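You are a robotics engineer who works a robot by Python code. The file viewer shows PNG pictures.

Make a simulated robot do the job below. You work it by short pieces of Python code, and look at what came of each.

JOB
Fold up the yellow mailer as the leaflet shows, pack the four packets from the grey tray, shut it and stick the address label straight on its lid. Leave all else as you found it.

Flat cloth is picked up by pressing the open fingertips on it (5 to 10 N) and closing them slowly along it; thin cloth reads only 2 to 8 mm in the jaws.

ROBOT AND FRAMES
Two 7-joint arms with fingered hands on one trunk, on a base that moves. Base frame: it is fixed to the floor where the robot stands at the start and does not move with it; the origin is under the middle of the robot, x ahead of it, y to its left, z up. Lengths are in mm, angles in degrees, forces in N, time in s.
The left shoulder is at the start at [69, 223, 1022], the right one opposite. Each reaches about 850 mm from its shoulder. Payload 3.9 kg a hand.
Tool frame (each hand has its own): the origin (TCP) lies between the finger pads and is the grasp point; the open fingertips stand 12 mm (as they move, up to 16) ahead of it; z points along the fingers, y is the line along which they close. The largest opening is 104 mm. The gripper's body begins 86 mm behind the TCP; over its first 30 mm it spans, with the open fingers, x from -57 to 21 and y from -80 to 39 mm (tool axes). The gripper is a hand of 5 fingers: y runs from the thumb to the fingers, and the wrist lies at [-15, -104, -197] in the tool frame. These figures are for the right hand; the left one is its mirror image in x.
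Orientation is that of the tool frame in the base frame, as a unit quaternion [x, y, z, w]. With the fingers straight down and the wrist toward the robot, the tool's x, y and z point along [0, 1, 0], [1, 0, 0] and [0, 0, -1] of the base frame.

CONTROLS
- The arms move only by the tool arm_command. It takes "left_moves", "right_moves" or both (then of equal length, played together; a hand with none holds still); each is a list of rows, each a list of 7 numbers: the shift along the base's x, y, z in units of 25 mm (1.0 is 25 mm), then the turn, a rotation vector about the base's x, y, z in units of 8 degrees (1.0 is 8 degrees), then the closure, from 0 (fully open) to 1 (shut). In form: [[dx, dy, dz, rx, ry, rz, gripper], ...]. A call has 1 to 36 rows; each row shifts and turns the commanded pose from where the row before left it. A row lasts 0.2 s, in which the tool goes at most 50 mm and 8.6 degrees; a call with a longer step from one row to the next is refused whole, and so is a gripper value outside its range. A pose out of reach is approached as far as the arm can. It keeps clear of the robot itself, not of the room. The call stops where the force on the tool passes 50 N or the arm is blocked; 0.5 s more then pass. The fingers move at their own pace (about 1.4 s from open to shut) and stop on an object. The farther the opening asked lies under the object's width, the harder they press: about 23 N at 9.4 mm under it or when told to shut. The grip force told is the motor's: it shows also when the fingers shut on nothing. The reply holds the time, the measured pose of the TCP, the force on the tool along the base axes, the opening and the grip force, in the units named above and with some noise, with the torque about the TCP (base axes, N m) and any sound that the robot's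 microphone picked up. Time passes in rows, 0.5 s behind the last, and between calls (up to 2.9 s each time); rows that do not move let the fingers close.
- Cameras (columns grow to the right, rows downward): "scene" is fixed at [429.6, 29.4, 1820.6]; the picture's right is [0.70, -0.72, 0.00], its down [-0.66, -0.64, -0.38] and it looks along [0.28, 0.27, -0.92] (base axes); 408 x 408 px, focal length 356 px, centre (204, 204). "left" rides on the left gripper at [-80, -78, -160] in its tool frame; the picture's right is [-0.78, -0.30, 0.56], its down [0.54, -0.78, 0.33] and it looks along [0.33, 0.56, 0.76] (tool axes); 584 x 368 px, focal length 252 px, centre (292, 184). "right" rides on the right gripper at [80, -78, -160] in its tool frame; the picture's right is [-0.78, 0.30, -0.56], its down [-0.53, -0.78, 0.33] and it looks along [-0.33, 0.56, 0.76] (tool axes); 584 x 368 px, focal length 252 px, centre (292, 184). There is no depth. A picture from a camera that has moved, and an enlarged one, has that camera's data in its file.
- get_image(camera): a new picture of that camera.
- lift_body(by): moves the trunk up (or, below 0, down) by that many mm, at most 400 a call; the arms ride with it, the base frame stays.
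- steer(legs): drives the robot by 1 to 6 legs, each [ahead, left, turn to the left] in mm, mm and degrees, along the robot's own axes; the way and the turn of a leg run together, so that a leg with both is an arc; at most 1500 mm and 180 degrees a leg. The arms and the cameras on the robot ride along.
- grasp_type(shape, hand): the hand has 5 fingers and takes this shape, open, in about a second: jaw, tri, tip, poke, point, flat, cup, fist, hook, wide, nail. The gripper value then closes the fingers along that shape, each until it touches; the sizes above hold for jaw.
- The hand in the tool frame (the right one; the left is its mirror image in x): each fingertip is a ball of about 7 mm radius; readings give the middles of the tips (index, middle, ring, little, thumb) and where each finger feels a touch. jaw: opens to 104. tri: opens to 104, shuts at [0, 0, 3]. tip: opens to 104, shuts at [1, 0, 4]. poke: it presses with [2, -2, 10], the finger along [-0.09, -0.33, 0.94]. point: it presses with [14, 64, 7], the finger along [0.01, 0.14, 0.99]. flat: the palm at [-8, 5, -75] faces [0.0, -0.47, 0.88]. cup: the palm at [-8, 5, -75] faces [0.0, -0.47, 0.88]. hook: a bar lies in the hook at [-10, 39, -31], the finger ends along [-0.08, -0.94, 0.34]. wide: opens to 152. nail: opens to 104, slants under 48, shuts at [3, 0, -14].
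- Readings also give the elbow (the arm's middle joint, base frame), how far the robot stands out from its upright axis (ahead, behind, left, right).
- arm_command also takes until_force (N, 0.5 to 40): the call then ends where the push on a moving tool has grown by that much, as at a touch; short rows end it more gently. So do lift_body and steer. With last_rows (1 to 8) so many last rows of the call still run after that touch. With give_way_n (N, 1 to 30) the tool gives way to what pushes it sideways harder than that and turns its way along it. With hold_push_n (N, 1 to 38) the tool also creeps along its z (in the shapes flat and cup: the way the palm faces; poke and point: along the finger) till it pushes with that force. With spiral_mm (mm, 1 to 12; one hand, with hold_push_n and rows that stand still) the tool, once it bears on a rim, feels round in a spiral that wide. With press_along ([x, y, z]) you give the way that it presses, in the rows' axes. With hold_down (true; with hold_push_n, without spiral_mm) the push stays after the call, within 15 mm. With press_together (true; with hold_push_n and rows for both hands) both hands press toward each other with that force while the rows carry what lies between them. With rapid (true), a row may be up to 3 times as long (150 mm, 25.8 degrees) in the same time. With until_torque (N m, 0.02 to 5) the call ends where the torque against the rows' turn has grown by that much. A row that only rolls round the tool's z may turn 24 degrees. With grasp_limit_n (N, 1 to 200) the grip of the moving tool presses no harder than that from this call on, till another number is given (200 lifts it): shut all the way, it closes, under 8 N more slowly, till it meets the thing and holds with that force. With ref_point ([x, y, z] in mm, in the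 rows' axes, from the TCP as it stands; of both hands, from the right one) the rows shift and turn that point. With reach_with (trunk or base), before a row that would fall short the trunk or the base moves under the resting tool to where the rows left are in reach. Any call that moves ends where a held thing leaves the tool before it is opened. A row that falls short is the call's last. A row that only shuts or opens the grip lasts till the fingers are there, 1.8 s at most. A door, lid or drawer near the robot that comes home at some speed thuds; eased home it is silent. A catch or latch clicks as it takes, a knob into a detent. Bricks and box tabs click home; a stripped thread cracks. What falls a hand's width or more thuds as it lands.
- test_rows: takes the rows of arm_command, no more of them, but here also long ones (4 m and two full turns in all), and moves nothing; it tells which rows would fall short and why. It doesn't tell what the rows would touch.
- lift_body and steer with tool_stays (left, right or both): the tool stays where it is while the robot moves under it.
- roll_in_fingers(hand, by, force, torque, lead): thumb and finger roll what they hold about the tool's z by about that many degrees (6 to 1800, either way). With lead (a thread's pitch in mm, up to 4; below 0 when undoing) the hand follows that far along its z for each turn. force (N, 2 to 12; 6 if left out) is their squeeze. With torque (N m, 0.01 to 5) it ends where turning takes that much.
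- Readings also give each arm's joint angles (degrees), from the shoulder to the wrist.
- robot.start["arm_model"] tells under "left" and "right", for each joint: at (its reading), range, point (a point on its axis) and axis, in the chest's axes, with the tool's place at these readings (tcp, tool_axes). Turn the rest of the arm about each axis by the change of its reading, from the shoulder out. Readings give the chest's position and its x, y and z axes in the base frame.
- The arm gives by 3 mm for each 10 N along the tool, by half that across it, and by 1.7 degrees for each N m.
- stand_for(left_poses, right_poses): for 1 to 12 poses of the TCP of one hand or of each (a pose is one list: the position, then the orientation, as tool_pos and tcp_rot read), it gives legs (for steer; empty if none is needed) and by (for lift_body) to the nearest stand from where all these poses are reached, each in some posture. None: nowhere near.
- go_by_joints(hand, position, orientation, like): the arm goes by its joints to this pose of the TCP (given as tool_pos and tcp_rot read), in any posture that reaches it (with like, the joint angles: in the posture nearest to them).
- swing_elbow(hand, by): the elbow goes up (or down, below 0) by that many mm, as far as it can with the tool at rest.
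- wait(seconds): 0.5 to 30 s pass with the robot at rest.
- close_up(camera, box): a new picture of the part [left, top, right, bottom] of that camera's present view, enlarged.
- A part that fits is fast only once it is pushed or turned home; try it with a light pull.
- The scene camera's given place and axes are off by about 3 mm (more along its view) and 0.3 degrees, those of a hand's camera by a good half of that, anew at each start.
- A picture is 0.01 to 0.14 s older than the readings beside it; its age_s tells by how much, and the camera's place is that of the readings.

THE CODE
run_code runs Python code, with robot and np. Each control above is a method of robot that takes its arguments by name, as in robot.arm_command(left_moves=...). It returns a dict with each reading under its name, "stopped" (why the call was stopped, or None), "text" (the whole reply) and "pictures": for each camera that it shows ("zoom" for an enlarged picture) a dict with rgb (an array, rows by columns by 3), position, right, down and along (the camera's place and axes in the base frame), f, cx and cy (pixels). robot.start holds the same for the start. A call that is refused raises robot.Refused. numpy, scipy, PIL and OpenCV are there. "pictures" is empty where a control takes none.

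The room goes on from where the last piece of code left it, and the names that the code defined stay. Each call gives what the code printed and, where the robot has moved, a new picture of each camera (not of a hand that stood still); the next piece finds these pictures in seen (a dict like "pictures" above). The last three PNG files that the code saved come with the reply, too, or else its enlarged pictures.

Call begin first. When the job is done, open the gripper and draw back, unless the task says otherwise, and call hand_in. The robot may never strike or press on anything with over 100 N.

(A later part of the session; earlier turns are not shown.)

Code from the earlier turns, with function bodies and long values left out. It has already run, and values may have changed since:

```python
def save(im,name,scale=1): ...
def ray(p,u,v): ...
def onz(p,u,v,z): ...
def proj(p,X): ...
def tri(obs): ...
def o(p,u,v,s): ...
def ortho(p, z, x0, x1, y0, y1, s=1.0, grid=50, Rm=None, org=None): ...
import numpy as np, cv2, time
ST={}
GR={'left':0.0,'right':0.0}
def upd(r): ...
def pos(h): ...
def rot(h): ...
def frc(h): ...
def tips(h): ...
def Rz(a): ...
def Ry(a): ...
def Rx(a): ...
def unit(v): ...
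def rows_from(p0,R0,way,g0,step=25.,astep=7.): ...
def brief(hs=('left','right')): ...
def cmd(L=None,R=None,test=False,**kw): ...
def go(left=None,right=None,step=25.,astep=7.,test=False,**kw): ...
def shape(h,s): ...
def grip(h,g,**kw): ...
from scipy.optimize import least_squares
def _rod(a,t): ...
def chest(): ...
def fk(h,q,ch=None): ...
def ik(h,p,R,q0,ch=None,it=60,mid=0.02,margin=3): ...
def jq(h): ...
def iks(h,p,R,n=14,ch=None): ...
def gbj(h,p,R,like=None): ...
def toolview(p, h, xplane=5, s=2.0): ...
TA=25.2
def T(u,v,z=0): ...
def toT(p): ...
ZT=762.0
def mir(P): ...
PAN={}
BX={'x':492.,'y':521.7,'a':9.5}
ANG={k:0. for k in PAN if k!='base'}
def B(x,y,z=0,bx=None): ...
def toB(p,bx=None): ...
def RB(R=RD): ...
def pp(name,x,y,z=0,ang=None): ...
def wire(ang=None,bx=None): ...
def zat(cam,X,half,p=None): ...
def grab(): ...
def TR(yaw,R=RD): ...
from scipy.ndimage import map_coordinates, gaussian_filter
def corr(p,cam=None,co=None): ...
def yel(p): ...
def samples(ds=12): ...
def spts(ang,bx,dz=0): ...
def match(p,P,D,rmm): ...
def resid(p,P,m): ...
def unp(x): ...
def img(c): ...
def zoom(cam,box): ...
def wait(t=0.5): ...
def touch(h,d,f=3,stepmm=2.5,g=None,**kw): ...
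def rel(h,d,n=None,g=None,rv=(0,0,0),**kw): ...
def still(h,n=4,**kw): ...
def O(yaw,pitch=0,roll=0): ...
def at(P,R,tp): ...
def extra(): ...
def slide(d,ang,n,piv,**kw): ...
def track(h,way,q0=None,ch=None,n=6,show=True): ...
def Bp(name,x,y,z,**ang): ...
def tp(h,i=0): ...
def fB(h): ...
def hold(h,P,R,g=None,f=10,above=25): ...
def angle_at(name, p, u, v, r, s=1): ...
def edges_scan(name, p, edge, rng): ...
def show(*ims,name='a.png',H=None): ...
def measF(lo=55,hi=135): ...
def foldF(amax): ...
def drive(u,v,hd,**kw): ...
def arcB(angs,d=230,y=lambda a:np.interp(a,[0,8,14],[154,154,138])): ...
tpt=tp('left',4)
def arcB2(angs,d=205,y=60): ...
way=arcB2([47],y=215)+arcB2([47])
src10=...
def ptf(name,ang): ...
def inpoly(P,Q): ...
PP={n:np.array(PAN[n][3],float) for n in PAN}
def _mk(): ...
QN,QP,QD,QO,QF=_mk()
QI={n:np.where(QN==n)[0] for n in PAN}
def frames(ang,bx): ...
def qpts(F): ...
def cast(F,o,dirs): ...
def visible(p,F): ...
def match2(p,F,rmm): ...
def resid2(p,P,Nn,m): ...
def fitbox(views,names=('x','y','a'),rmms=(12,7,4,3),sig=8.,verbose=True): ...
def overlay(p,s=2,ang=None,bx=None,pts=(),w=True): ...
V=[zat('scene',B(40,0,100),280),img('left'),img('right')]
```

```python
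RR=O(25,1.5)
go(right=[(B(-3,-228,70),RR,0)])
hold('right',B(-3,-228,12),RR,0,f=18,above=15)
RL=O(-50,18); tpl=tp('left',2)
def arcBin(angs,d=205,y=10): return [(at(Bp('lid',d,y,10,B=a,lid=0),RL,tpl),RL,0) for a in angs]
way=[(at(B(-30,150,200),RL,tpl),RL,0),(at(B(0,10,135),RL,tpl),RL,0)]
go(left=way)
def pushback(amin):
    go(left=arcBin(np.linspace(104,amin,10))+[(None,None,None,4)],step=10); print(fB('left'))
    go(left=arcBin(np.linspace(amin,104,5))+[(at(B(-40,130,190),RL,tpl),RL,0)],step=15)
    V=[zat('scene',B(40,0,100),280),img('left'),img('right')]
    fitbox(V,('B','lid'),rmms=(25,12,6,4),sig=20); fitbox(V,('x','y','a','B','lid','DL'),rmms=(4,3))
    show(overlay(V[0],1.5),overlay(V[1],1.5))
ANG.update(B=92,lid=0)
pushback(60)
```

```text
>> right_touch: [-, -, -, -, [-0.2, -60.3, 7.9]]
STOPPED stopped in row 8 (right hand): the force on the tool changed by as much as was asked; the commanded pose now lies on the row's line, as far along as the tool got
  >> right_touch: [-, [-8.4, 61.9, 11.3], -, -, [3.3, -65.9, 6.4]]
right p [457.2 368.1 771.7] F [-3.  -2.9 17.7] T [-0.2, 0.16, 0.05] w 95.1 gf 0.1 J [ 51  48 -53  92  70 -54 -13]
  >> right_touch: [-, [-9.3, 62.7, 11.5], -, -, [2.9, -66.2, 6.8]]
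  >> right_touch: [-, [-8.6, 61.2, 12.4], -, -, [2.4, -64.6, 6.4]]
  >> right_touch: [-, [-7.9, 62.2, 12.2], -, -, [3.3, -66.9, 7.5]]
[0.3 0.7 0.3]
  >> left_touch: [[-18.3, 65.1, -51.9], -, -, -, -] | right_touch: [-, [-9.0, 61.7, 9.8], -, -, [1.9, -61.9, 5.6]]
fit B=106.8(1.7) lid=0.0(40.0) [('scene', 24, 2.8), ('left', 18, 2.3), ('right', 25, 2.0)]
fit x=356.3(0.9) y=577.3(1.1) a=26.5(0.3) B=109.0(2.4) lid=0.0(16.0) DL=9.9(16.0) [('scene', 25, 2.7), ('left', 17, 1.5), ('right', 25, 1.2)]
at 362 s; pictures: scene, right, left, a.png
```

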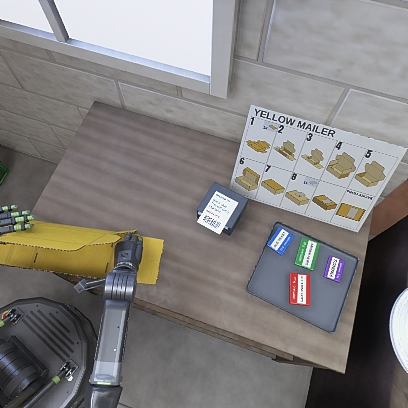

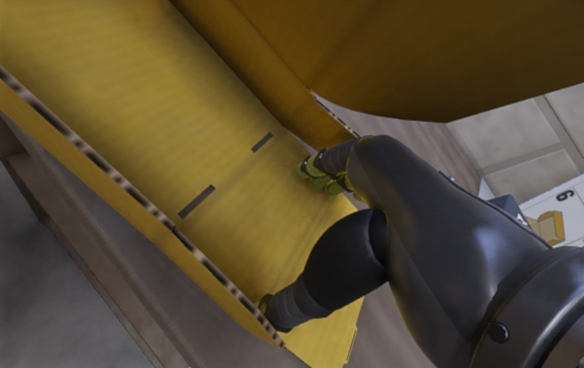

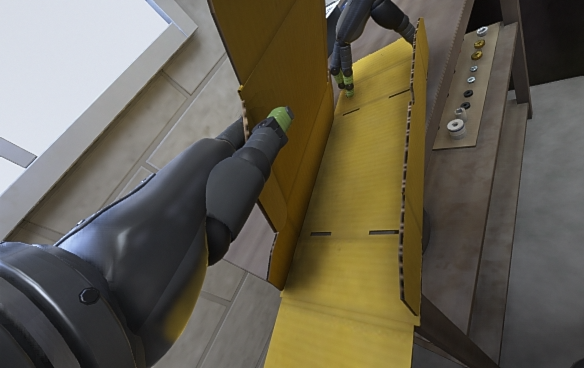

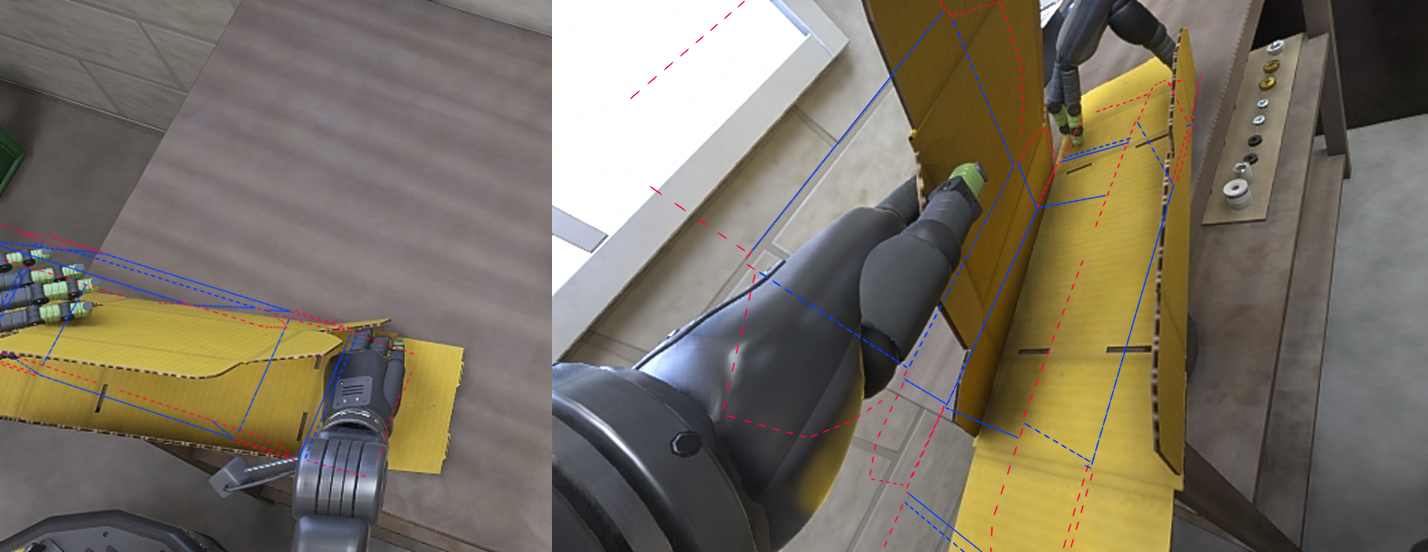

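```python
print(ST['text'][:1500])
BX.update(x=363.0,y=574.3,a=25.4)
print(toB(tips('left')))
```

```text
time: 361.9
left_tool_pos: [261.9, 627.6, 858.7]
left_tcp_rot: [0.832, 0.533, 0.081, 0.131]
left_contact_force: [1.4, -0.9, -0.4]
left_torque: [0.0, 0.0, 0.04]
left_gripper_width: 96.0
left_gripper_force: 0.0
left_shape: flat
left_fingertips: [[-11.5, 95.6, -25.5], [11.4, 106.0, -18.9], [32.5, 93.8, -19.8], [54.7, 76.0, -36.0], [-41.3, 56.2, -47.8]]
left_touch: [[-18.3, 65.1, -51.9], -, -, -, -]
left_joint angles: [11.1, 16.9, -26.4, 143.8, 13.9, -84.9, 11.2]
left_elbow: [-43.9, 844.0, 800.2]
left hand out of reach, approached as far as the arm can: row 29 (row 29: joint 4 at its end (1 is at the shoulder); short by 6.0 mm and 0.0 degrees)
right_tool_pos: [459.1, 367.5, 771.0]
right_tcp_rot: [0.335, 0.942, 0.019, 0.01]
right_contact_force: [-0.4, -2.0, 18.2]
right_still pressing with: 18
right_torque: [-0.09, -0.04, 0.17]
right_gripper_width: 94.9
right_gripper_force: 0.1
right_shape: jaw
right_fingertips: [[5.3, 57.5, 2.8], [-11.4, 58.9, 2.7], [-27.4, 58.7, -0.4], [-43.0, 56.3, -19.1], [1.3, -58.6, 1.3]]
right_touch: [-, [-9.0, 61.7, 9.8], -, -, [1.9, -61.9, 5.6]]
right_joint angles: [50.8, 48.1, -52.4, 92.2, 70.7, -54.0, -14.1]
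right_elbow: [155.1, 92.8, 960.4]
left joints allow a turn about the tool's z of: [310.0, 0.0]
trunk travel left (down, up): [-233.0, 159.0]
robot x, y, heading: [-102.4, 524.5, 5.4]
stands out: [618.0, 403.0, 379.0, 536.0]
chest position: [-103.8, 526.7, 1117.5]
chest axes: [[0.9912, 0.0972, -0.0901], [-0.0975, 0.9952, 0.0004], [0.0898, 0.0084, 0.99
[[-23.7  20.4 150.1]
 [  1.5  25.9 146.9]
 [ 10.1  48.5 143.9]
 [ 13.1  79.6 153.9]
 [-75.   35.3 159.5]]
at 362 s; pictures: none, as the robot has not moved
```

```python
src11=r'''
def extra():
    out=[]
    for l in ST['text'].split('\n'):
        if 'touch' in l[:14]:
            if VERB: out.append(l)
        elif l.startswith(('left_','right_','left joints','right joints','time','trunk','robot x','stands out','chest ','stopped in')): continue
        else: out.append(l)
    if out: print('  >>',' | '.join(out))
VERB=False
class Short(Exception): pass
def touches(): print([l for l in ST['text'].split('\n') if 'touch' in l[:14]])
def cmd(L=None,R=None,test=False,check=True,**kw):
    if L is not None and R is not None:
        n=max(len(L),len(R))
        L=L+[[0,0,0,0,0,0,L[-1][6]]]*(n-len(L)); R=R+[[0,0,0,0,0,0,R[-1][6]]]*(n-len(R))
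    n=len(L if L is not None else R)
    r=None
    for i in range(0,n,36):
        a={}
        if L is not None: a['left_moves']=L[i:i+36]
        if R is not None: a['right_moves']=R[i:i+36]
        if test:
            r=robot.test_rows(**a); print(r['text'].split('\n')[0]); return r
        if check and any(np.abs(np.array(v)[:,:6]).max()>0 for v in a.values()):
            t=robot.test_rows(**a,**({'ref_point':kw['ref_point']} if 'ref_point' in kw else {}))['text']
            if 'every row is in reach' not in t: raise Short(t)
        r=upd(robot.arm_command(**a,**kw))
        if L is not None: GR['left']=a['left_moves'][-1][6]
        if R is not None: GR['right']=a['right_moves'][-1][6]
        extra()
        if r['stopped']:
            if 'as much as was asked' not in r['stopped']: print('STOPPED',r['stopped'])
            break
    return r
def drive(u,v,hd,**kw):
    x,y,h=ST['robot x, y, heading']; d=Rz(-h).apply(T(u,v)-[x,y,0]); legs=[]
    if np.hypot(d[0],d[1])>5: legs.append([float(d[0]),float(d[1]),0])
    if abs(TA+hd-h)>1: legs.append([0,0,float(TA+hd-h)])
    r=upd(robot.steer(legs=legs,**kw)); extra()
    if r['stopped']: print('STOPPED',r['stopped'])
    x,y,h=ST['robot x, y, heading']; print('robot at',toT([x,y,0])[:2],round(h-TA,1))
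'''
open('lib.py','a').write(src11); exec(src11)
drive(-420,-20,-20,tool_stays='both'); brief()
rel('left',Rz(BX['a']).apply([20,60,0]),n=8); touches()
rel('left',Rz(BX['a']).apply([10,70,0]),n=8); touches(); brief()
```

```text
robot at [-419.   -21.7] -19.6
left p [258.5 626.8 859.1] F [ 0.4  0.8 -0.6] T [0.0, 0.0, 0.01] w 96.0 gf 0.1 J [ 14  25 -14 136  31 -78   6]
right p [456.1 365.3 772.4] F [ 1.6 -2.2 16.4] T [0.08, -0.24, -0.06] w 94.2 gf 0.0 J [ 57  34 -55  79  66 -55 -13]
['right_touch: [-, [-8.4, 61.0, 10.9], -, -, [0.8, -62.2, 5.9]]']
['right_touch: [-, [-7.7, 61.0, 10.3], -, -, [0.1, -60.8, 6.1]]']
left p [228.6 757.2 860. ] F [-0.3 -0.2  0.5] T [0.0, -0.02, 0.03] w 0.0 gf 0.1 J [ -1  39  13 132  58 -69  -8]
right p [456.4 367.5 771.8] F [ 0.7 -4.  17. ] T [0.04, -0.15, 0.02] w 93.5 gf 0.0 J [ 57  34 -55  79  66 -56 -14]
at 372 s; pictures: scene, left
```

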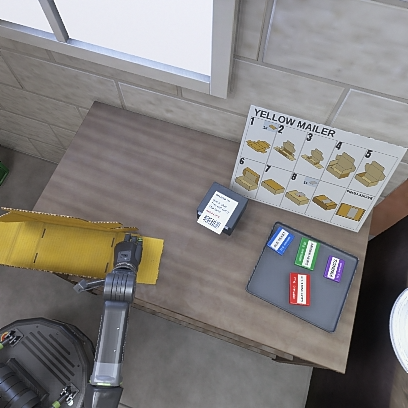

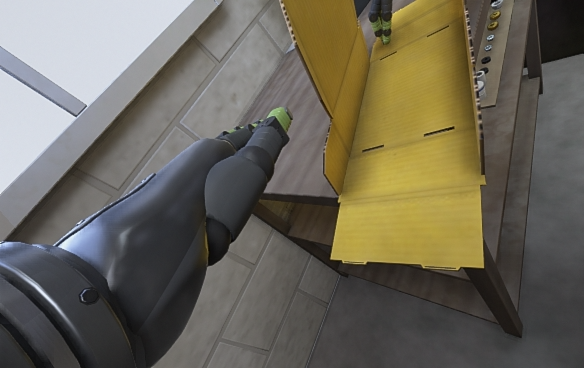

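```python
src12=r'''
def pose_from(Wp,Bp_):
    Wp=np.array(Wp)[:,:2];Bq=np.array(Bp_,float)[:,:2];a=Wp-Wp.mean(0);b=Bq-Bq.mean(0)
    th=np.degrees(np.arctan2((b[:,0]*a[:,1]-b[:,1]*a[:,0]).sum(),(a*b).sum()))
    o=Wp.mean(0)-Rz(th).apply([*Bq.mean(0),0])[:2]; BX.update(x=float(o[0]),y=float(o[1]),a=float(th)); print(BX)
def where(): print('box in table frame',toT(B(0,0))[:2],round(BX['a']-TA,1))
'''
open('lib.py','a').write(src12); exec(src12)
pl=corr(seen['left'],'left')
pose_from([onz(pl,*uv,762) for uv in[(373,148),(439,131),(389,55),(438,31)]],[(39,110),(-39,110),(39,-110),(-39,-110)])
ANG.update(B=97,lid=2,DL=10)
V=[zat('scene',B(40,0,100),280),img('left'),img('right')]
fitbox(V,('x','y','a','B','lid','DL','F','EBR','EFR','EBL')); where()
show(overlay(V[0],1.5),overlay(V[1],1.5)); print(toB(tips('right')))
```

```text
{'x': 368.9864590658285, 'y': 509.1839445855579, 'a': 35.83055153468018}
fit x=367.6(0.3) y=512.2(0.4) a=36.0(0.1) B=98.8(0.7) lid=4.1(0.9) DL=25.2(0.7) F=80.8(0.3) EBR=-12.4(0.8) EFR=-2.0(0.7) EBL=1.6(1.0) [('scene', 140, 0.5), ('left', 126, 0.8), ('right', 63, 1.0)]
box in table frame [  73.8 -190.4] 10.8
[[  41.2 -149.5    9.6]
 [  47.1 -164.9    8.9]
 [  50.5 -180.9   13.1]
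 [  51.3 -196.6   31.8]
 [ -69.9 -183.7    6.1]]
at 374 s; pictures: a.png
```

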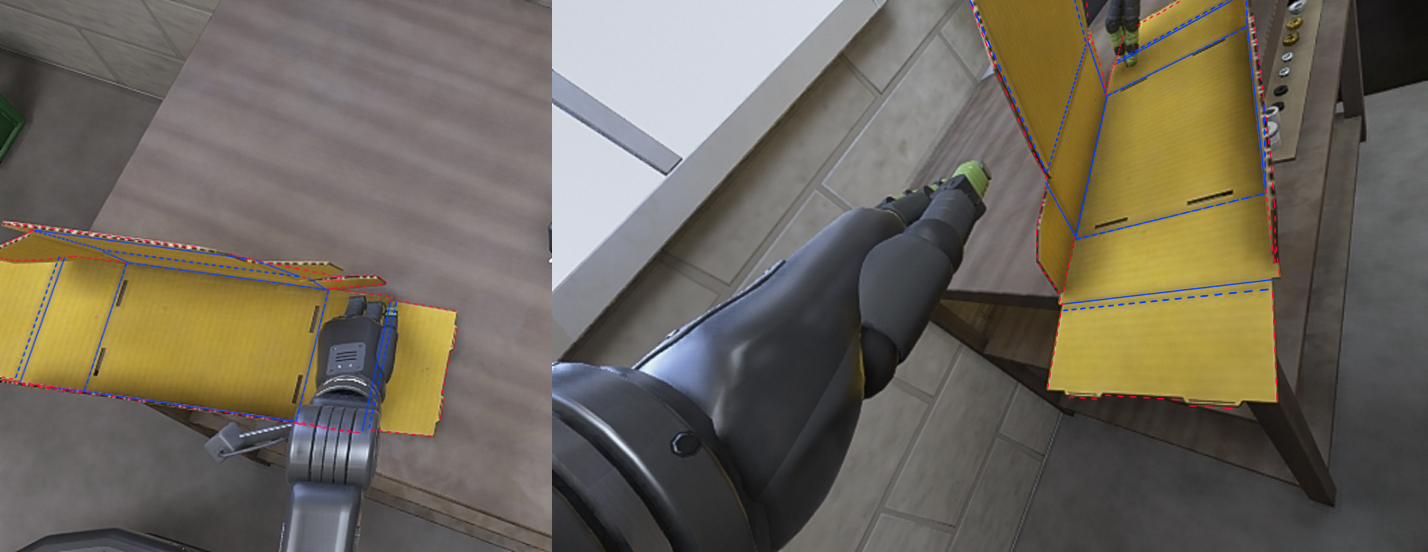

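```python
rel('right',Rz(BX['a']).apply([6,-10,30]))
go(right=[(B(-20,-260,110),O(20,5),0)])
shape('left','jaw')
go(left=[(B(-10,290,150),O(-60,10),0)],right=[(B(-20,-300,150),O(45,15),0)])
ANG.update(F=91,EBR=-5)
ALL=('x','y','a','F','B','lid','tuck','DL','DR','EFL','EFR','EBL','EBR')
def look(names=ALL,c=(20,0,80),half=280,**kw):
    V=[zat('scene',B(*c),half),img('left'),img('right')]
    fitbox(V,names,**kw); show(overlay(V[1],1.3),overlay(V[0],1.3),overlay(V[2],1.3)); return V
V=look(); where()
```

```text
fit x=369.1(0.3) y=513.6(0.3) a=36.1(0.1) F=81.8(0.4) B=100.3(0.6) lid=1.8(0.9) tuck=0.9(0.9) DL=24.2(0.8) DR=-8.9(1.0) EFL=-2.2(1.4) EFR=-2.8(0.8) EBL=1.1(0.9) EBR=-12.5(0.8) [('scene', 160, 0.8), ('left', 109, 1.2), ('right', 178, 0.8)]
box in table frame [  75.9 -189.7] 10.9
at 382 s; pictures: scene, right, left, a.png
```

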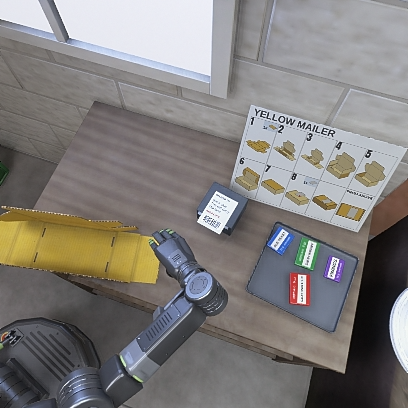

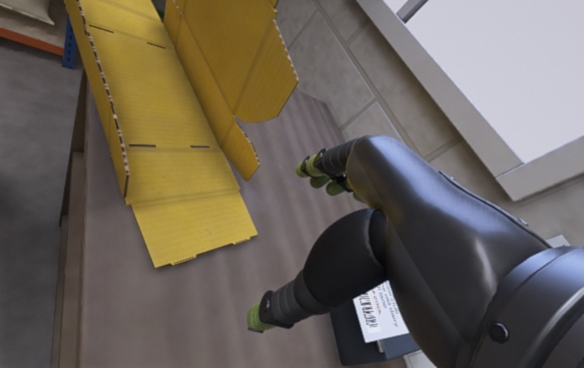

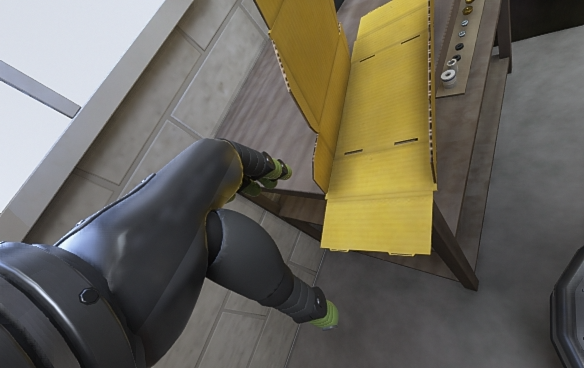

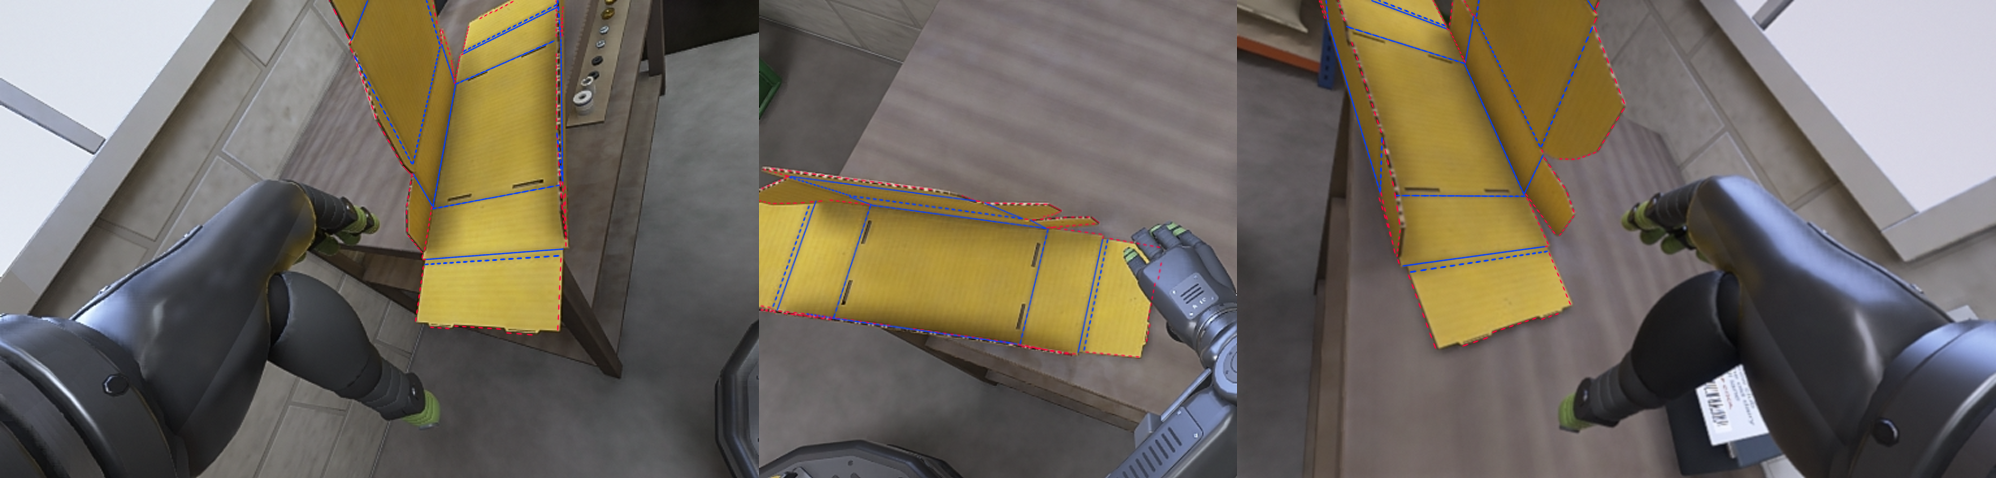

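```python
src13=r'''
ALL=('x','y','a','F','B','lid','tuck','DL','DR','EFL','EFR','EBL','EBR')
def look(names=ALL,c=(20,0,80),half=280,**kw):
    V=[zat('scene',B(*c),half),img('left'),img('right')]
    fitbox(V,names,**kw); show(overlay(V[1],1.3),overlay(V[0],1.3),overlay(V[2],1.3)); return V
def carry(h,u,v,a,n=20,dz=0):
    c0=B(0,0);c1=T(u,v,ZT);da=TA+a-BX['a'];p=pos(h);R=rot(h)
    way=[(c0+(c1-c0)*t+Rz(da*t).apply(p-c0)+[0,0,dz],Rz(da*t)*R,None,1) for t in np.arange(1,n+1)/n]
    r=go(**{h:way}); BX.update(x=float(c1[0]),y=float(c1[1]),a=TA+a); return r
'''
open('lib.py','a').write(src13); exec(src13)
RR=O(0,0); P=Bp('F',-124,-35,0)
go(left=[(B(20,380,150),O(-60,10),0)],right=[(P+[0,0,90],RR,0.55)])
go(right=[(P,RR,0.55)],step=12)
grip('right',1,grasp_limit_n=15); still('right',3); brief(['right']); touches()
carry('right',88,-208,-15); brief(['right'])
V=look(); where()
```

```text
right p [325.6 436.5 811.2] F [ 0.   0.3 -0.4] T [0.02, -0.04, -0.02] w 0.0 gf 15.3 J [ 56  36 -62 114  40 -73  36]
['right_touch: [[8.8, -2.7, 4.5], [-9.4, -4.5, 4.3], [-27.0, -4.5, 0.9], -, [0.8, -7.0, 2.0]]']
right p [314.3 454.9 810. ] F [ 0.3 -0.6 -0.5] T [0.03, 0.0, 0.01] w 0.0 gf 14.8 J [ 54  26 -63 116  23 -94  63]
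fit x=379.5(0.2) y=503.1(0.4) a=10.1(0.1) F=85.7(0.3) B=94.8(0.3) lid=3.7(0.6) tuck=2.1(1.2) DL=24.3(0.9) DR=-7.5(1.0) EFL=-0.1(1.8) EFR=-1.7(0.7) EBL=2.0(0.9) EBR=-11.9(3.1) [('scene', 213, 0.7), ('left', 119, 0.9), ('right', 100, 0.8)]
box in table frame [  80.8 -203.7] -15.1
at 395 s; pictures: scene, right, left, a.png
```

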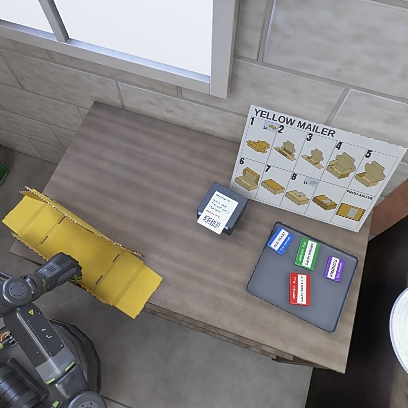

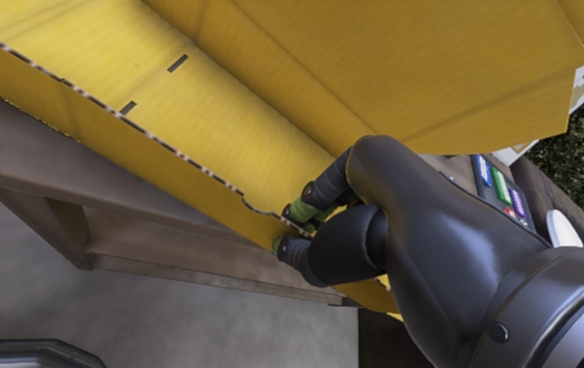

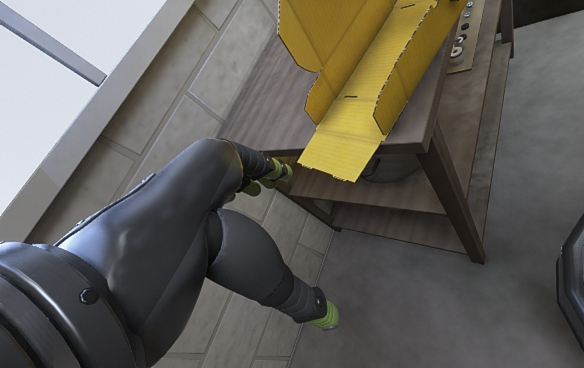

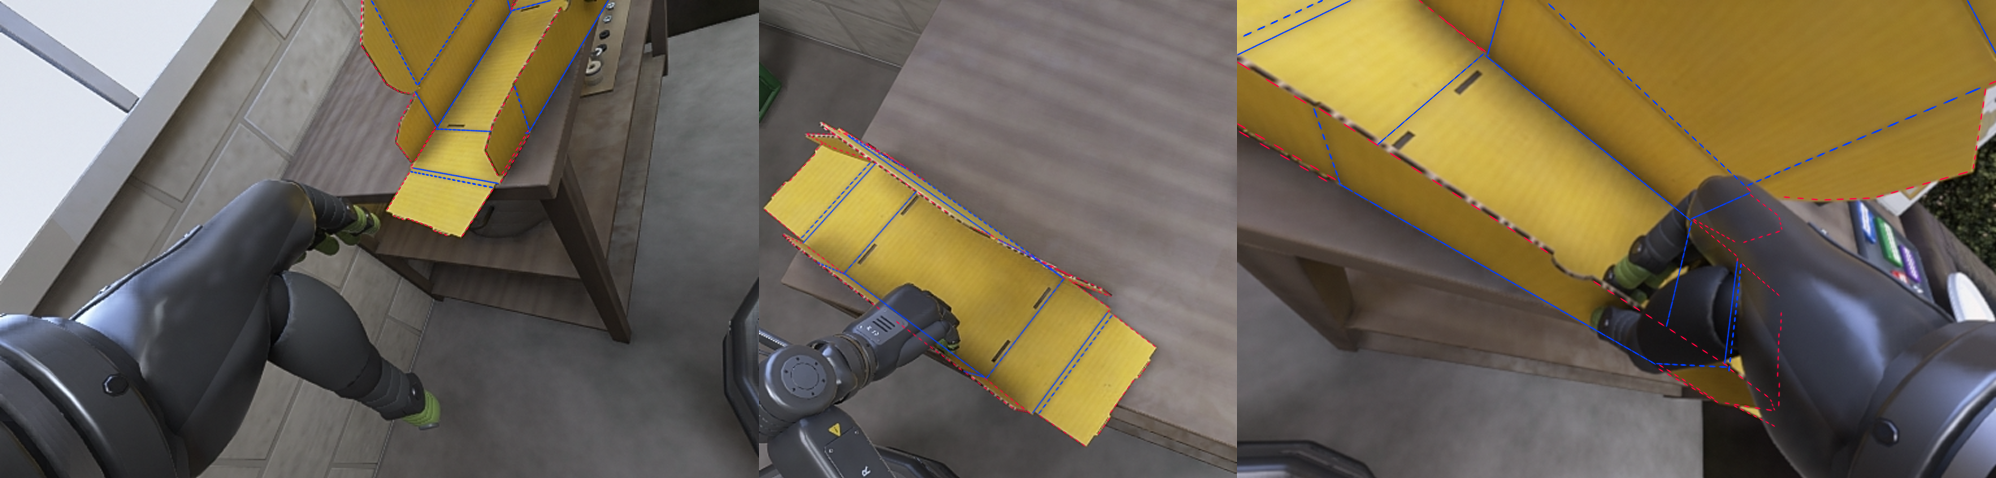

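```python
grip('right',0.55,grasp_limit_n=200)
rel('right',[0,0,75])
shape('left','point'); wait(0.5); print(ST['left_fingertips'])
RR=O(90,1.2)
go(right=[(B(-25,-45,115),O(50,0),0.1),(B(-20,-45,100),RR,0.1)])
hold('right',B(-20,-45,12),RR,0.1,f=18,above=15); print(toB(tips('right')))
RL=O(-40,35); tpl=tp('left',0)
def arcBin(angs,d=215,y=70): return [(at(Bp('lid',d,y,10,B=a,lid=0),RL,tpl),RL,0) for a in angs]
go(left=[(at(B(-20,200,170),RL,tpl),RL,0),(at(B(0,70,145),RL,tpl),RL,0)]); print(toB(tips('left')[0]))
def pushback(amin):
    go(left=arcBin(np.linspace(104,amin,10))+[(None,None,None,4)],step=10); print(fB('left'),toB(tips('left')[0]))
    go(left=arcBin(np.linspace(amin,100,5))+[(at(B(-20,200,170),RL,tpl),RL,0)],step=15)
    V=[zat('scene',B(40,0,100),280),img('left'),img('right')]
    fitbox(V,('B','lid'),rmms=(25,12,6,4),sig=20); look()
ANG.update(B=85,lid=2)
pushback(68)
```

```text
[[-13.6, 63.1, -0.1], [10.1, -6.6, -56.6], [24.6, -10.1, -63.1], [37.4, -9.6, -67.4], [-17.7, 31.5, -26.2]]
right p [367.  458.2 772.4] F [-0.6 -0.1 18. ] T [0.18, -0.06, -0.07] w 89.9 gf 0.1 J [ 59  24 -55  75  86 -74 -58]
[[-26.   12.5   9.1]
 [ -8.5  11.2   8.5]
 [  7.7  11.6  12.7]
 [ 22.9   8.   28.5]
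 [-19.4 -99.7   8.7]]
[  3.9  71.7 142.9]
[-0.3  0.2 -0.2] [114.1  69.6 135.6]
fit B=81.1(0.6) lid=-1.5(0.8) [('scene', 168, 1.7), ('left', 238, 2.0), ('right', 130, 2.1)]
fit x=381.4(0.2) y=501.7(0.3) a=9.4(0.1) F=85.1(0.4) B=82.5(0.7) lid=-2.6(1.0) tuck=0.9(0.9) DL=23.0(0.9) DR=-10.0(0.8) EFL=1.9(1.2) EFR=-0.4(1.2) EBL=-0.7(0.8) EBR=-12.4(1.1) [('scene', 168, 0.5), ('left', 234, 1.3), ('right', 124, 0.6)]
at 420 s; pictures: scene, right, left, a.png
```

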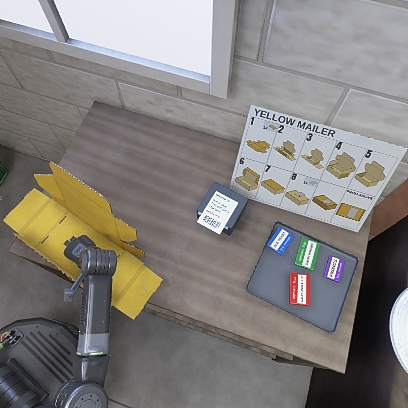

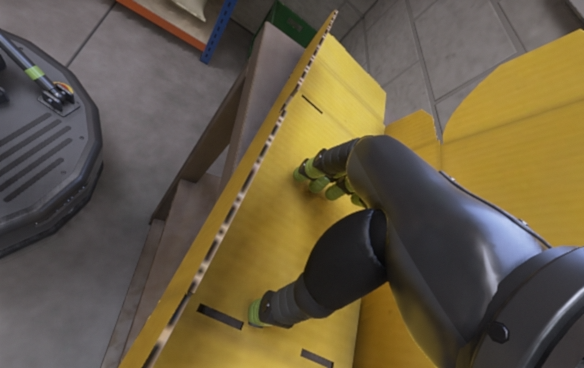

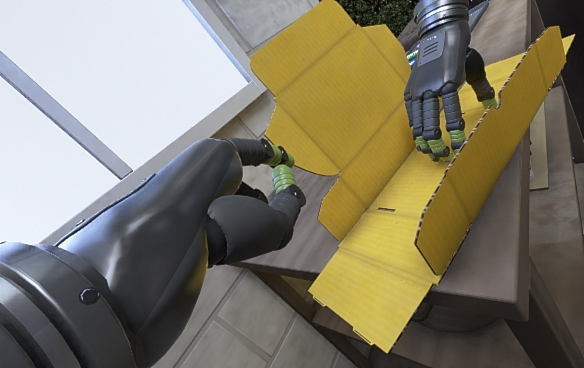

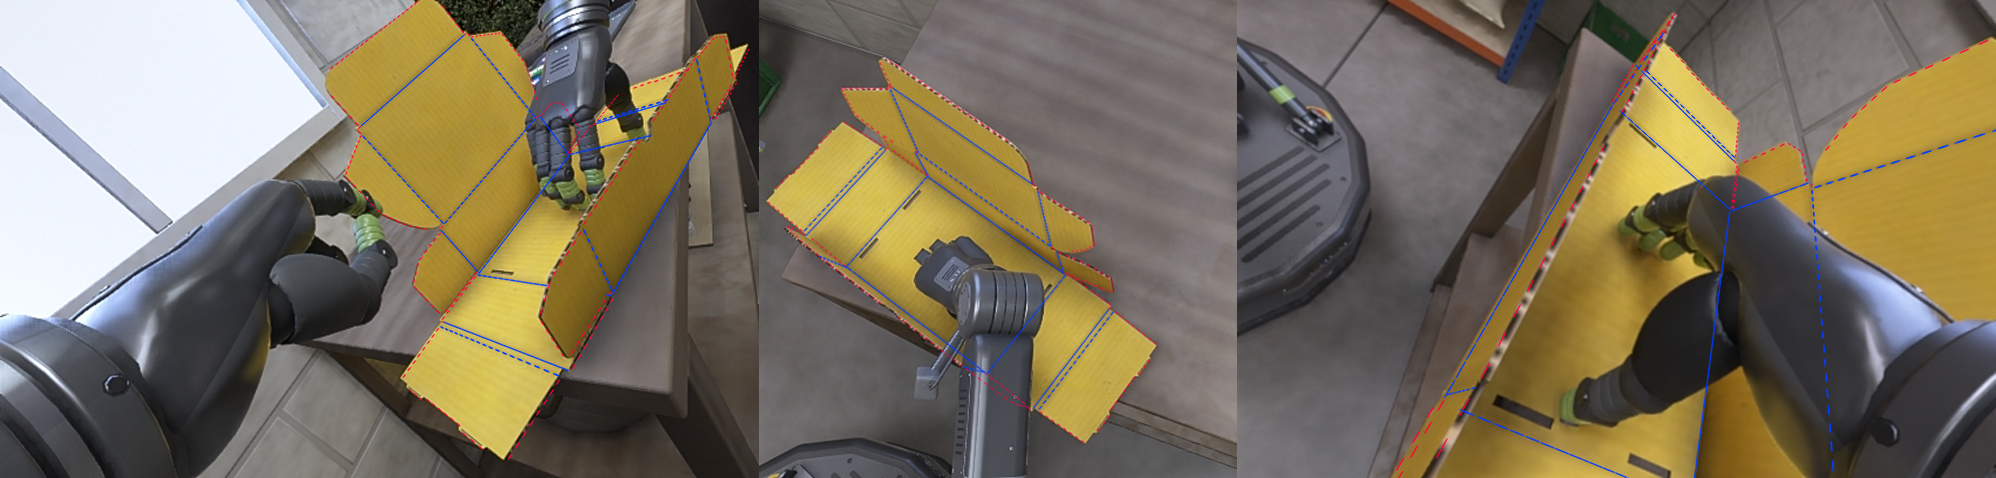

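```python
src14=r'''
SHP={'left':'jaw','right':'jaw'}
def shape(h,s):
    r=upd(robot.grasp_type(shape=s,hand=h)); GR[h]=0.0; SHP[h]=s; extra(); wait(0.5); return r
_MCP=[(6,32,-80),(-11,33,-83),(-28,29,-85),(-44,22,-88)]
_curl=lambda y:[[(-10,y,-32),(-10,y-26,-33),(-9,-5,-48)],[(-26,y-4,-38),(-25,y-28,-40),(-25,-8,-56)],[(-42,y-12,-46),(-39,y-30,-48),(-37,-8,-62)]]
HS={'point':([[(11,57,-39),(13,66,-15),(14,65,0)]]+_curl(22),[(15,-11,-53),(17,19,-30),(18,33,-27)]),
 'poke':([[(4,21,-34),(3,14,-10),(2,3,4)]]+_curl(35),[(5,-41,-52),(8,-14,-24),(6,-3,-41)]),
 'jaw0':([[(6,47,-35),(6,56,-11),(5,58,3)],[(-11,63,-44),(-11,64,-17),(-11,59,4)],[(-28,58,-46),(-28,62,-20),(-28,59,0)],[(-44,48,-56),(-43,55,-36),(-43,57,-19)]],[(0,-42,-52),(0,-53,-19),(0,-59,2)]),
 'jaw1':([[(6,21,-34),(6,12,-9),(6,7,4)],[(-11,33,-33),(-11,20,-10),(-11,7,4)],[(-28,28,-37),(-28,18,-14),(-27,8,0)],[(-44,20,-50),(-43,15,-29),(-42,10,-12)]],[(0,-29,-50),(0,-14,-17),(0,-8,3)]),
 'tip0':([[(3,49,-36),(1,56,-13),(0,58,2)]]+_curl(33),[(0,-42,-52),(0,-53,-19),(0,-59,2)]),
 'tip1':([[(4,21,-34),(2,12,-9),(1,7,4)]]+_curl(33),[(0,-29,-50),(0,-14,-17),(0,-8,3)]),
 'wide0':([[(6,67,-49),(6,79,-27),(6,80,-13)],[(-11,73,-56),(-11,80,-29),(-11,78,-10)],[(-28,68,-58),(-28,78,-33),(-28,79,-14)],[(-45,54,-66),(-46,67,-49),(-46,73,-33)]],[(3,-45,-53),(5,-66,-23),(6,-79,-9)]),
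 'flat':([[(9,70,-52),(11,88,-36),(12,96,-24)],[(-11,74,-56),(-11,95,-36),(-11,105,-20)],[(-30,68,-57),(-32,88,-39),(-33,97,-24)],[(-49,51,-65),(-53,66,-49),(-55,75,-35)]],[(25,12,-62),(36,40,-52),(42,56,-47)])}
HS['wide1']=HS['jaw1']
def handpts(h,s=None,g=0):
    s=s or SHP[h]
    if s in HS: F,Th=[np.array(a,float) for a in HS[s]]
    else: F,Th=[np.array(a,float)*(1-g)+np.array(b,float)*g for a,b in zip(HS[s+'0'],HS[s+'1'])]
    C=[]
    for i,n in enumerate(('index','middle','ring','little')):
        C+=[(n+'1',_MCP[i],F[i][0],9),(n+'2',F[i][0],F[i][1],8.5),(n+'3',F[i][1],F[i][2],7.5)]
    for x0,x1,i in((0,6,0),(-12,-11,1),(-24,-28,2),(-34,-44,3)): C.append(('palm',(x0,-45,-120),np.array(_MCP[i])+[0,-6,-2],14))
    C+=[('thenar',(0,-24,-92),Th[0],14),('thumb2',Th[0],Th[1],9.5),('thumb3',Th[1],Th[2],8),('flange',(-15,-68,-150),(-15,-90,-180),36),('wrist',(-15,-105,-199),(-15,-106,-200),55),('cam',(84,-85,-170),(85,-86,-171),24),('strut',(84,-85,-170),(10,-85,-170),9)]
    P=[];Rr=[];N=[]
    for n,a,b,r in C:
        a=np.array(a,float);b=np.array(b,float);k=max(2,int(np.linalg.norm(b-a)/6))
        for t in np.linspace(0,1,k): P.append(a+(b-a)*t);Rr.append(r);N.append(n)
    P=np.array(P)
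    if h=='left': P[:,0]*=-1
    return P,np.array(Rr),np.array(N)
def pdist(n,Q):
    P=PP[n];ins=inpoly(P,Q[:,:2]);d=np.full(len(Q),np.inf)
    for a,b in zip(P,np.roll(P,-1,0)):
        t=np.clip((Q[:,:2]-a)@(b-a)/((b-a)@(b-a)),0,1); d=np.minimum(d,np.linalg.norm(Q[:,:2]-a-t[:,None]*(b-a),axis=1))
    return np.hypot(np.where(ins,0,d),Q[:,2])-1.5
def clear(h,p,R,g=0,s=None,ang=None,lim=8,other=None):
    P,Rr,N=handpts(h,s,g or 0);W=R.apply(P)+p;out=[]
    for n,(Rm,t) in frames({**ANG,**(ang or {})},BX).items():
        d=pdist(n,(W-t)@Rm)-Rr
        for nm in set(N[d<lim]): out.append((float(d[N==nm].min()),n,nm))
    Q=toT(W);du=np.maximum(-Q[:,0],0);dv=np.maximum(Q[:,1],0);dz=np.maximum(np.maximum(Q[:,2]-760,730-Q[:,2]),0);d=np.sqrt(du**2+dv**2+dz**2)-Rr
    if d.min()<lim: out.append((float(d.min()),'table',N[d.argmin()]))
    o='left' if h=='right' else 'right'; po,Ro,go_=other or (pos(o),rot(o),GR[o])
    P2,R2,N2=handpts(o,None,go_);W2=Ro.apply(P2)+po;D=np.linalg.norm(W[:,None]-W2[None],axis=2)-Rr[:,None]-R2[None]
    if D.min()<lim+10: i,j=np.unravel_index(D.argmin(),D.shape);out.append((float(D.min()),'other '+N2[j],N[i]))
    return ' '.join('%s/%s:%d'%(a,b,round(d)) for d,a,b in sorted(out)[:6])
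'''
open('lib.py','a').write(src14); exec(src14)
SHP.update(left='point',right='jaw')
def earway(h,ear,angs,yaws,pit=25,r=55,zz=42,roll=0):
    s=1 if ear[2]=='L' else -1; fx=(74+zz)*(1 if ear[1]=='B' else -1); t=tp(h,0); W=[]
    for a,yw in zip(angs,yaws):
        R=O(yw,pit,roll); W.append((at(Bp(ear,fx,s*(113.5+r),-9.5,**{ear:a}),R,t),R,0))
    return W
angs=[-15,0,20,40,60,80,100,120,140]
for yaws in ([-80,-80,-75,-65,-55,-45,-35,-25,-20],):
    for a,w in zip(angs,earway('left','EBL',angs,yaws,zz=45)): print(a,clear('left',w[0],w[1],ang={'EBL':max(a,0)},lim=12))
for a,w in zip(angs,earway('left','EFL',angs,[-50,-50,-55,-60,-70,-80,-90,-90,-90],zz=45)): print(a,clear('left',w[0],w[1],ang={'EFL':max(a,0),'EBL':90},lim=12))
```

```text
-15 EBL/index2:11 EBL/thumb3:11
0 EBL/index2:-2 EBL/index3:-1
20 EBL/index2:-1 EBL/index3:0
40 EBL/index2:0 EBL/index3:0
60 EBL/index3:-1 EBL/index2:0
80 EBL/index3:-1 EBL/index2:2
100 EBL/index3:-1 EBL/index2:3
120 EBL/index3:-2 EBL/index2:3 EFL/thenar:7
140 EBL/index3:-2 EBL/index2:4 F/thenar:10 EFL/thenar:11
-15 
0 EFL/index3:-1 EFL/index2:0
20 EFL/index3:-1 EFL/index2:0
40 EFL/index3:-2 EFL/index2:1
60 EFL/index3:-2 EFL/index2:2
80 EFL/index3:-2 EFL/index2:2
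100 EFL/index3:-2 EFL/index2:3
120 EFL/index3:-2 EFL/index2:3
140 EFL/index3:-1 EFL/index2:3 EBL/ring1:11 EBL/ring2:12
at 420 s; pictures: none, as the robot has not moved
```

```python
angs=list(range(-15,141,8))+[140]
yaws=np.interp(angs,[-15,0,140],[-78,-78,-22])
W=earway('left','EBL',angs,yaws,pit=20,r=53,zz=46)
R0=W[0][1]; t=tp('left',0)
pre=[(at(B(40,250,130),R0,t),R0,0),(at(B(103,215,60),R0,t),R0,0)]
for w in pre: print(clear('left',w[0],w[1]))
go(left=pre+W[:1],step=20)
go(left=W[1:]+[(None,None,None,4)],step=8); print(fB('left'),toB(tips('left')[0]))
ANG['EBL']=135
V=[zat('scene',B(20,90,40),150),img('left'),img('right')]
fitbox(V,('EBL','B'))
i1=overlay(V[0],1.3)
R1=W[-1][1]
go(left=earway('left','EBL',[120,100,80,72],[-25,-30,-35,-38],pit=20,r=53,zz=46)+[(at(B(-20,190,140),O(-50,20),t),O(-50,20),0)],step=12)
ANG['EBL']=92
V=look(('x','y','a','F','B','lid','EBL'))
```

```text
[ 1.2 17.6  6.1] [39.7 86.7 58.7]
fit EBL=117.2(2.9) B=88.0(1.2) [('scene', 0, 0), ('left', 11, 2.4), ('right', 21, 2.1)]
fit x=378.0(0.9) y=482.6(0.6) a=17.3(0.3) F=73.9(0.9) B=93.4(1.0) lid=3.9(1.4) EBL=90.8(15.9) [('scene', 94, 1.2), ('left', 48, 1.8), ('right', 18, 1.3)]
at 438 s; pictures: scene, left, a.png
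```

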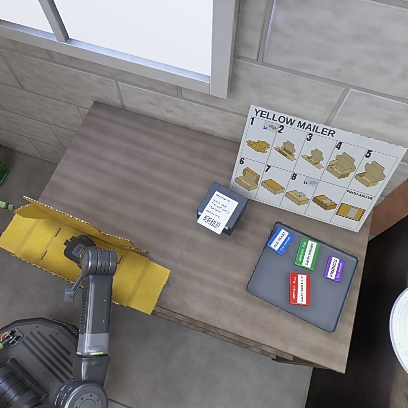

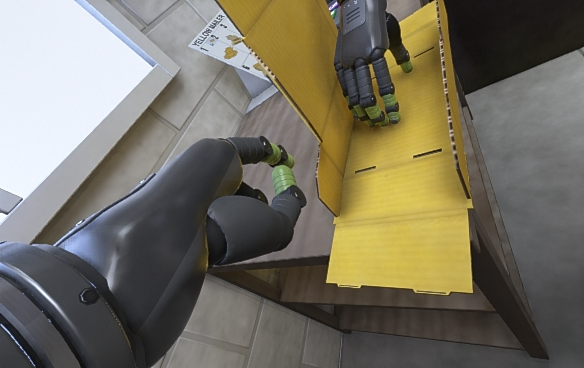

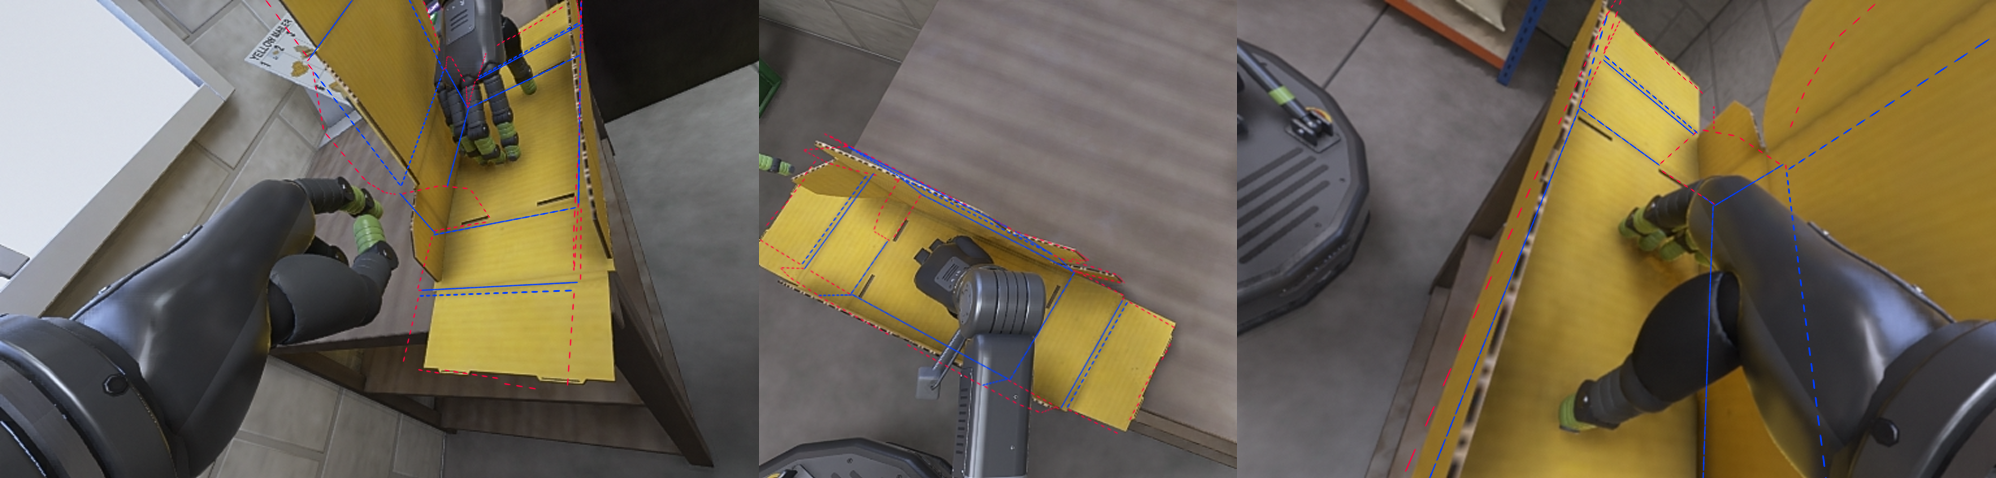

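```python
pl=corr(seen['left'],'left')
pose_from([onz(pl,*uv,762) for uv in[(365,169),(427,153),(327,283),(472,289)]],[(39,110),(-39,110),(69,264),(-69,264)])
ANG.update(F=85,B=90,lid=0,EBL=5)
V=look(ALL+('SL','IL','SR'),rmms=(15,8,4,3)); where()
z=zoom('left',[290,100,450,260]); show(overlay(z,1.5,w=False),overlay(z,1.5),name='b.png'); print(toB(tips('right')))
```

```text
{'x': 372.2583577892083, 'y': 475.61136384097074, 'a': 21.283682238331792}
fit x=368.4(0.2) y=476.7(0.3) a=20.8(0.1) F=85.2(0.3) B=95.6(0.6) lid=-2.7(0.9) tuck=7.1(0.8) DL=44.2(1.7) DR=-10.9(1.1) EFL=-0.3(0.7) EFR=-0.3(0.7) EBL=4.5(0.8) EBR=-13.4(1.9) SL=0.2(1.1) IL=0.5(2.5) SR=1.5(0.3) [('scene', 145, 0.6), ('left', 174, 0.7), ('right', 116, 0.5)]
box in table frame [  59.5 -222.8] -4.4
[[ -3.5  37.4   9.2]
 [ 13.6  34.1   8.5]
 [ 29.6  30.7  12.8]
 [ 44.4  27.6  30.6]
 [-18.  -75.    8.1]]
at 438 s; pictures: a.png, b.png
```

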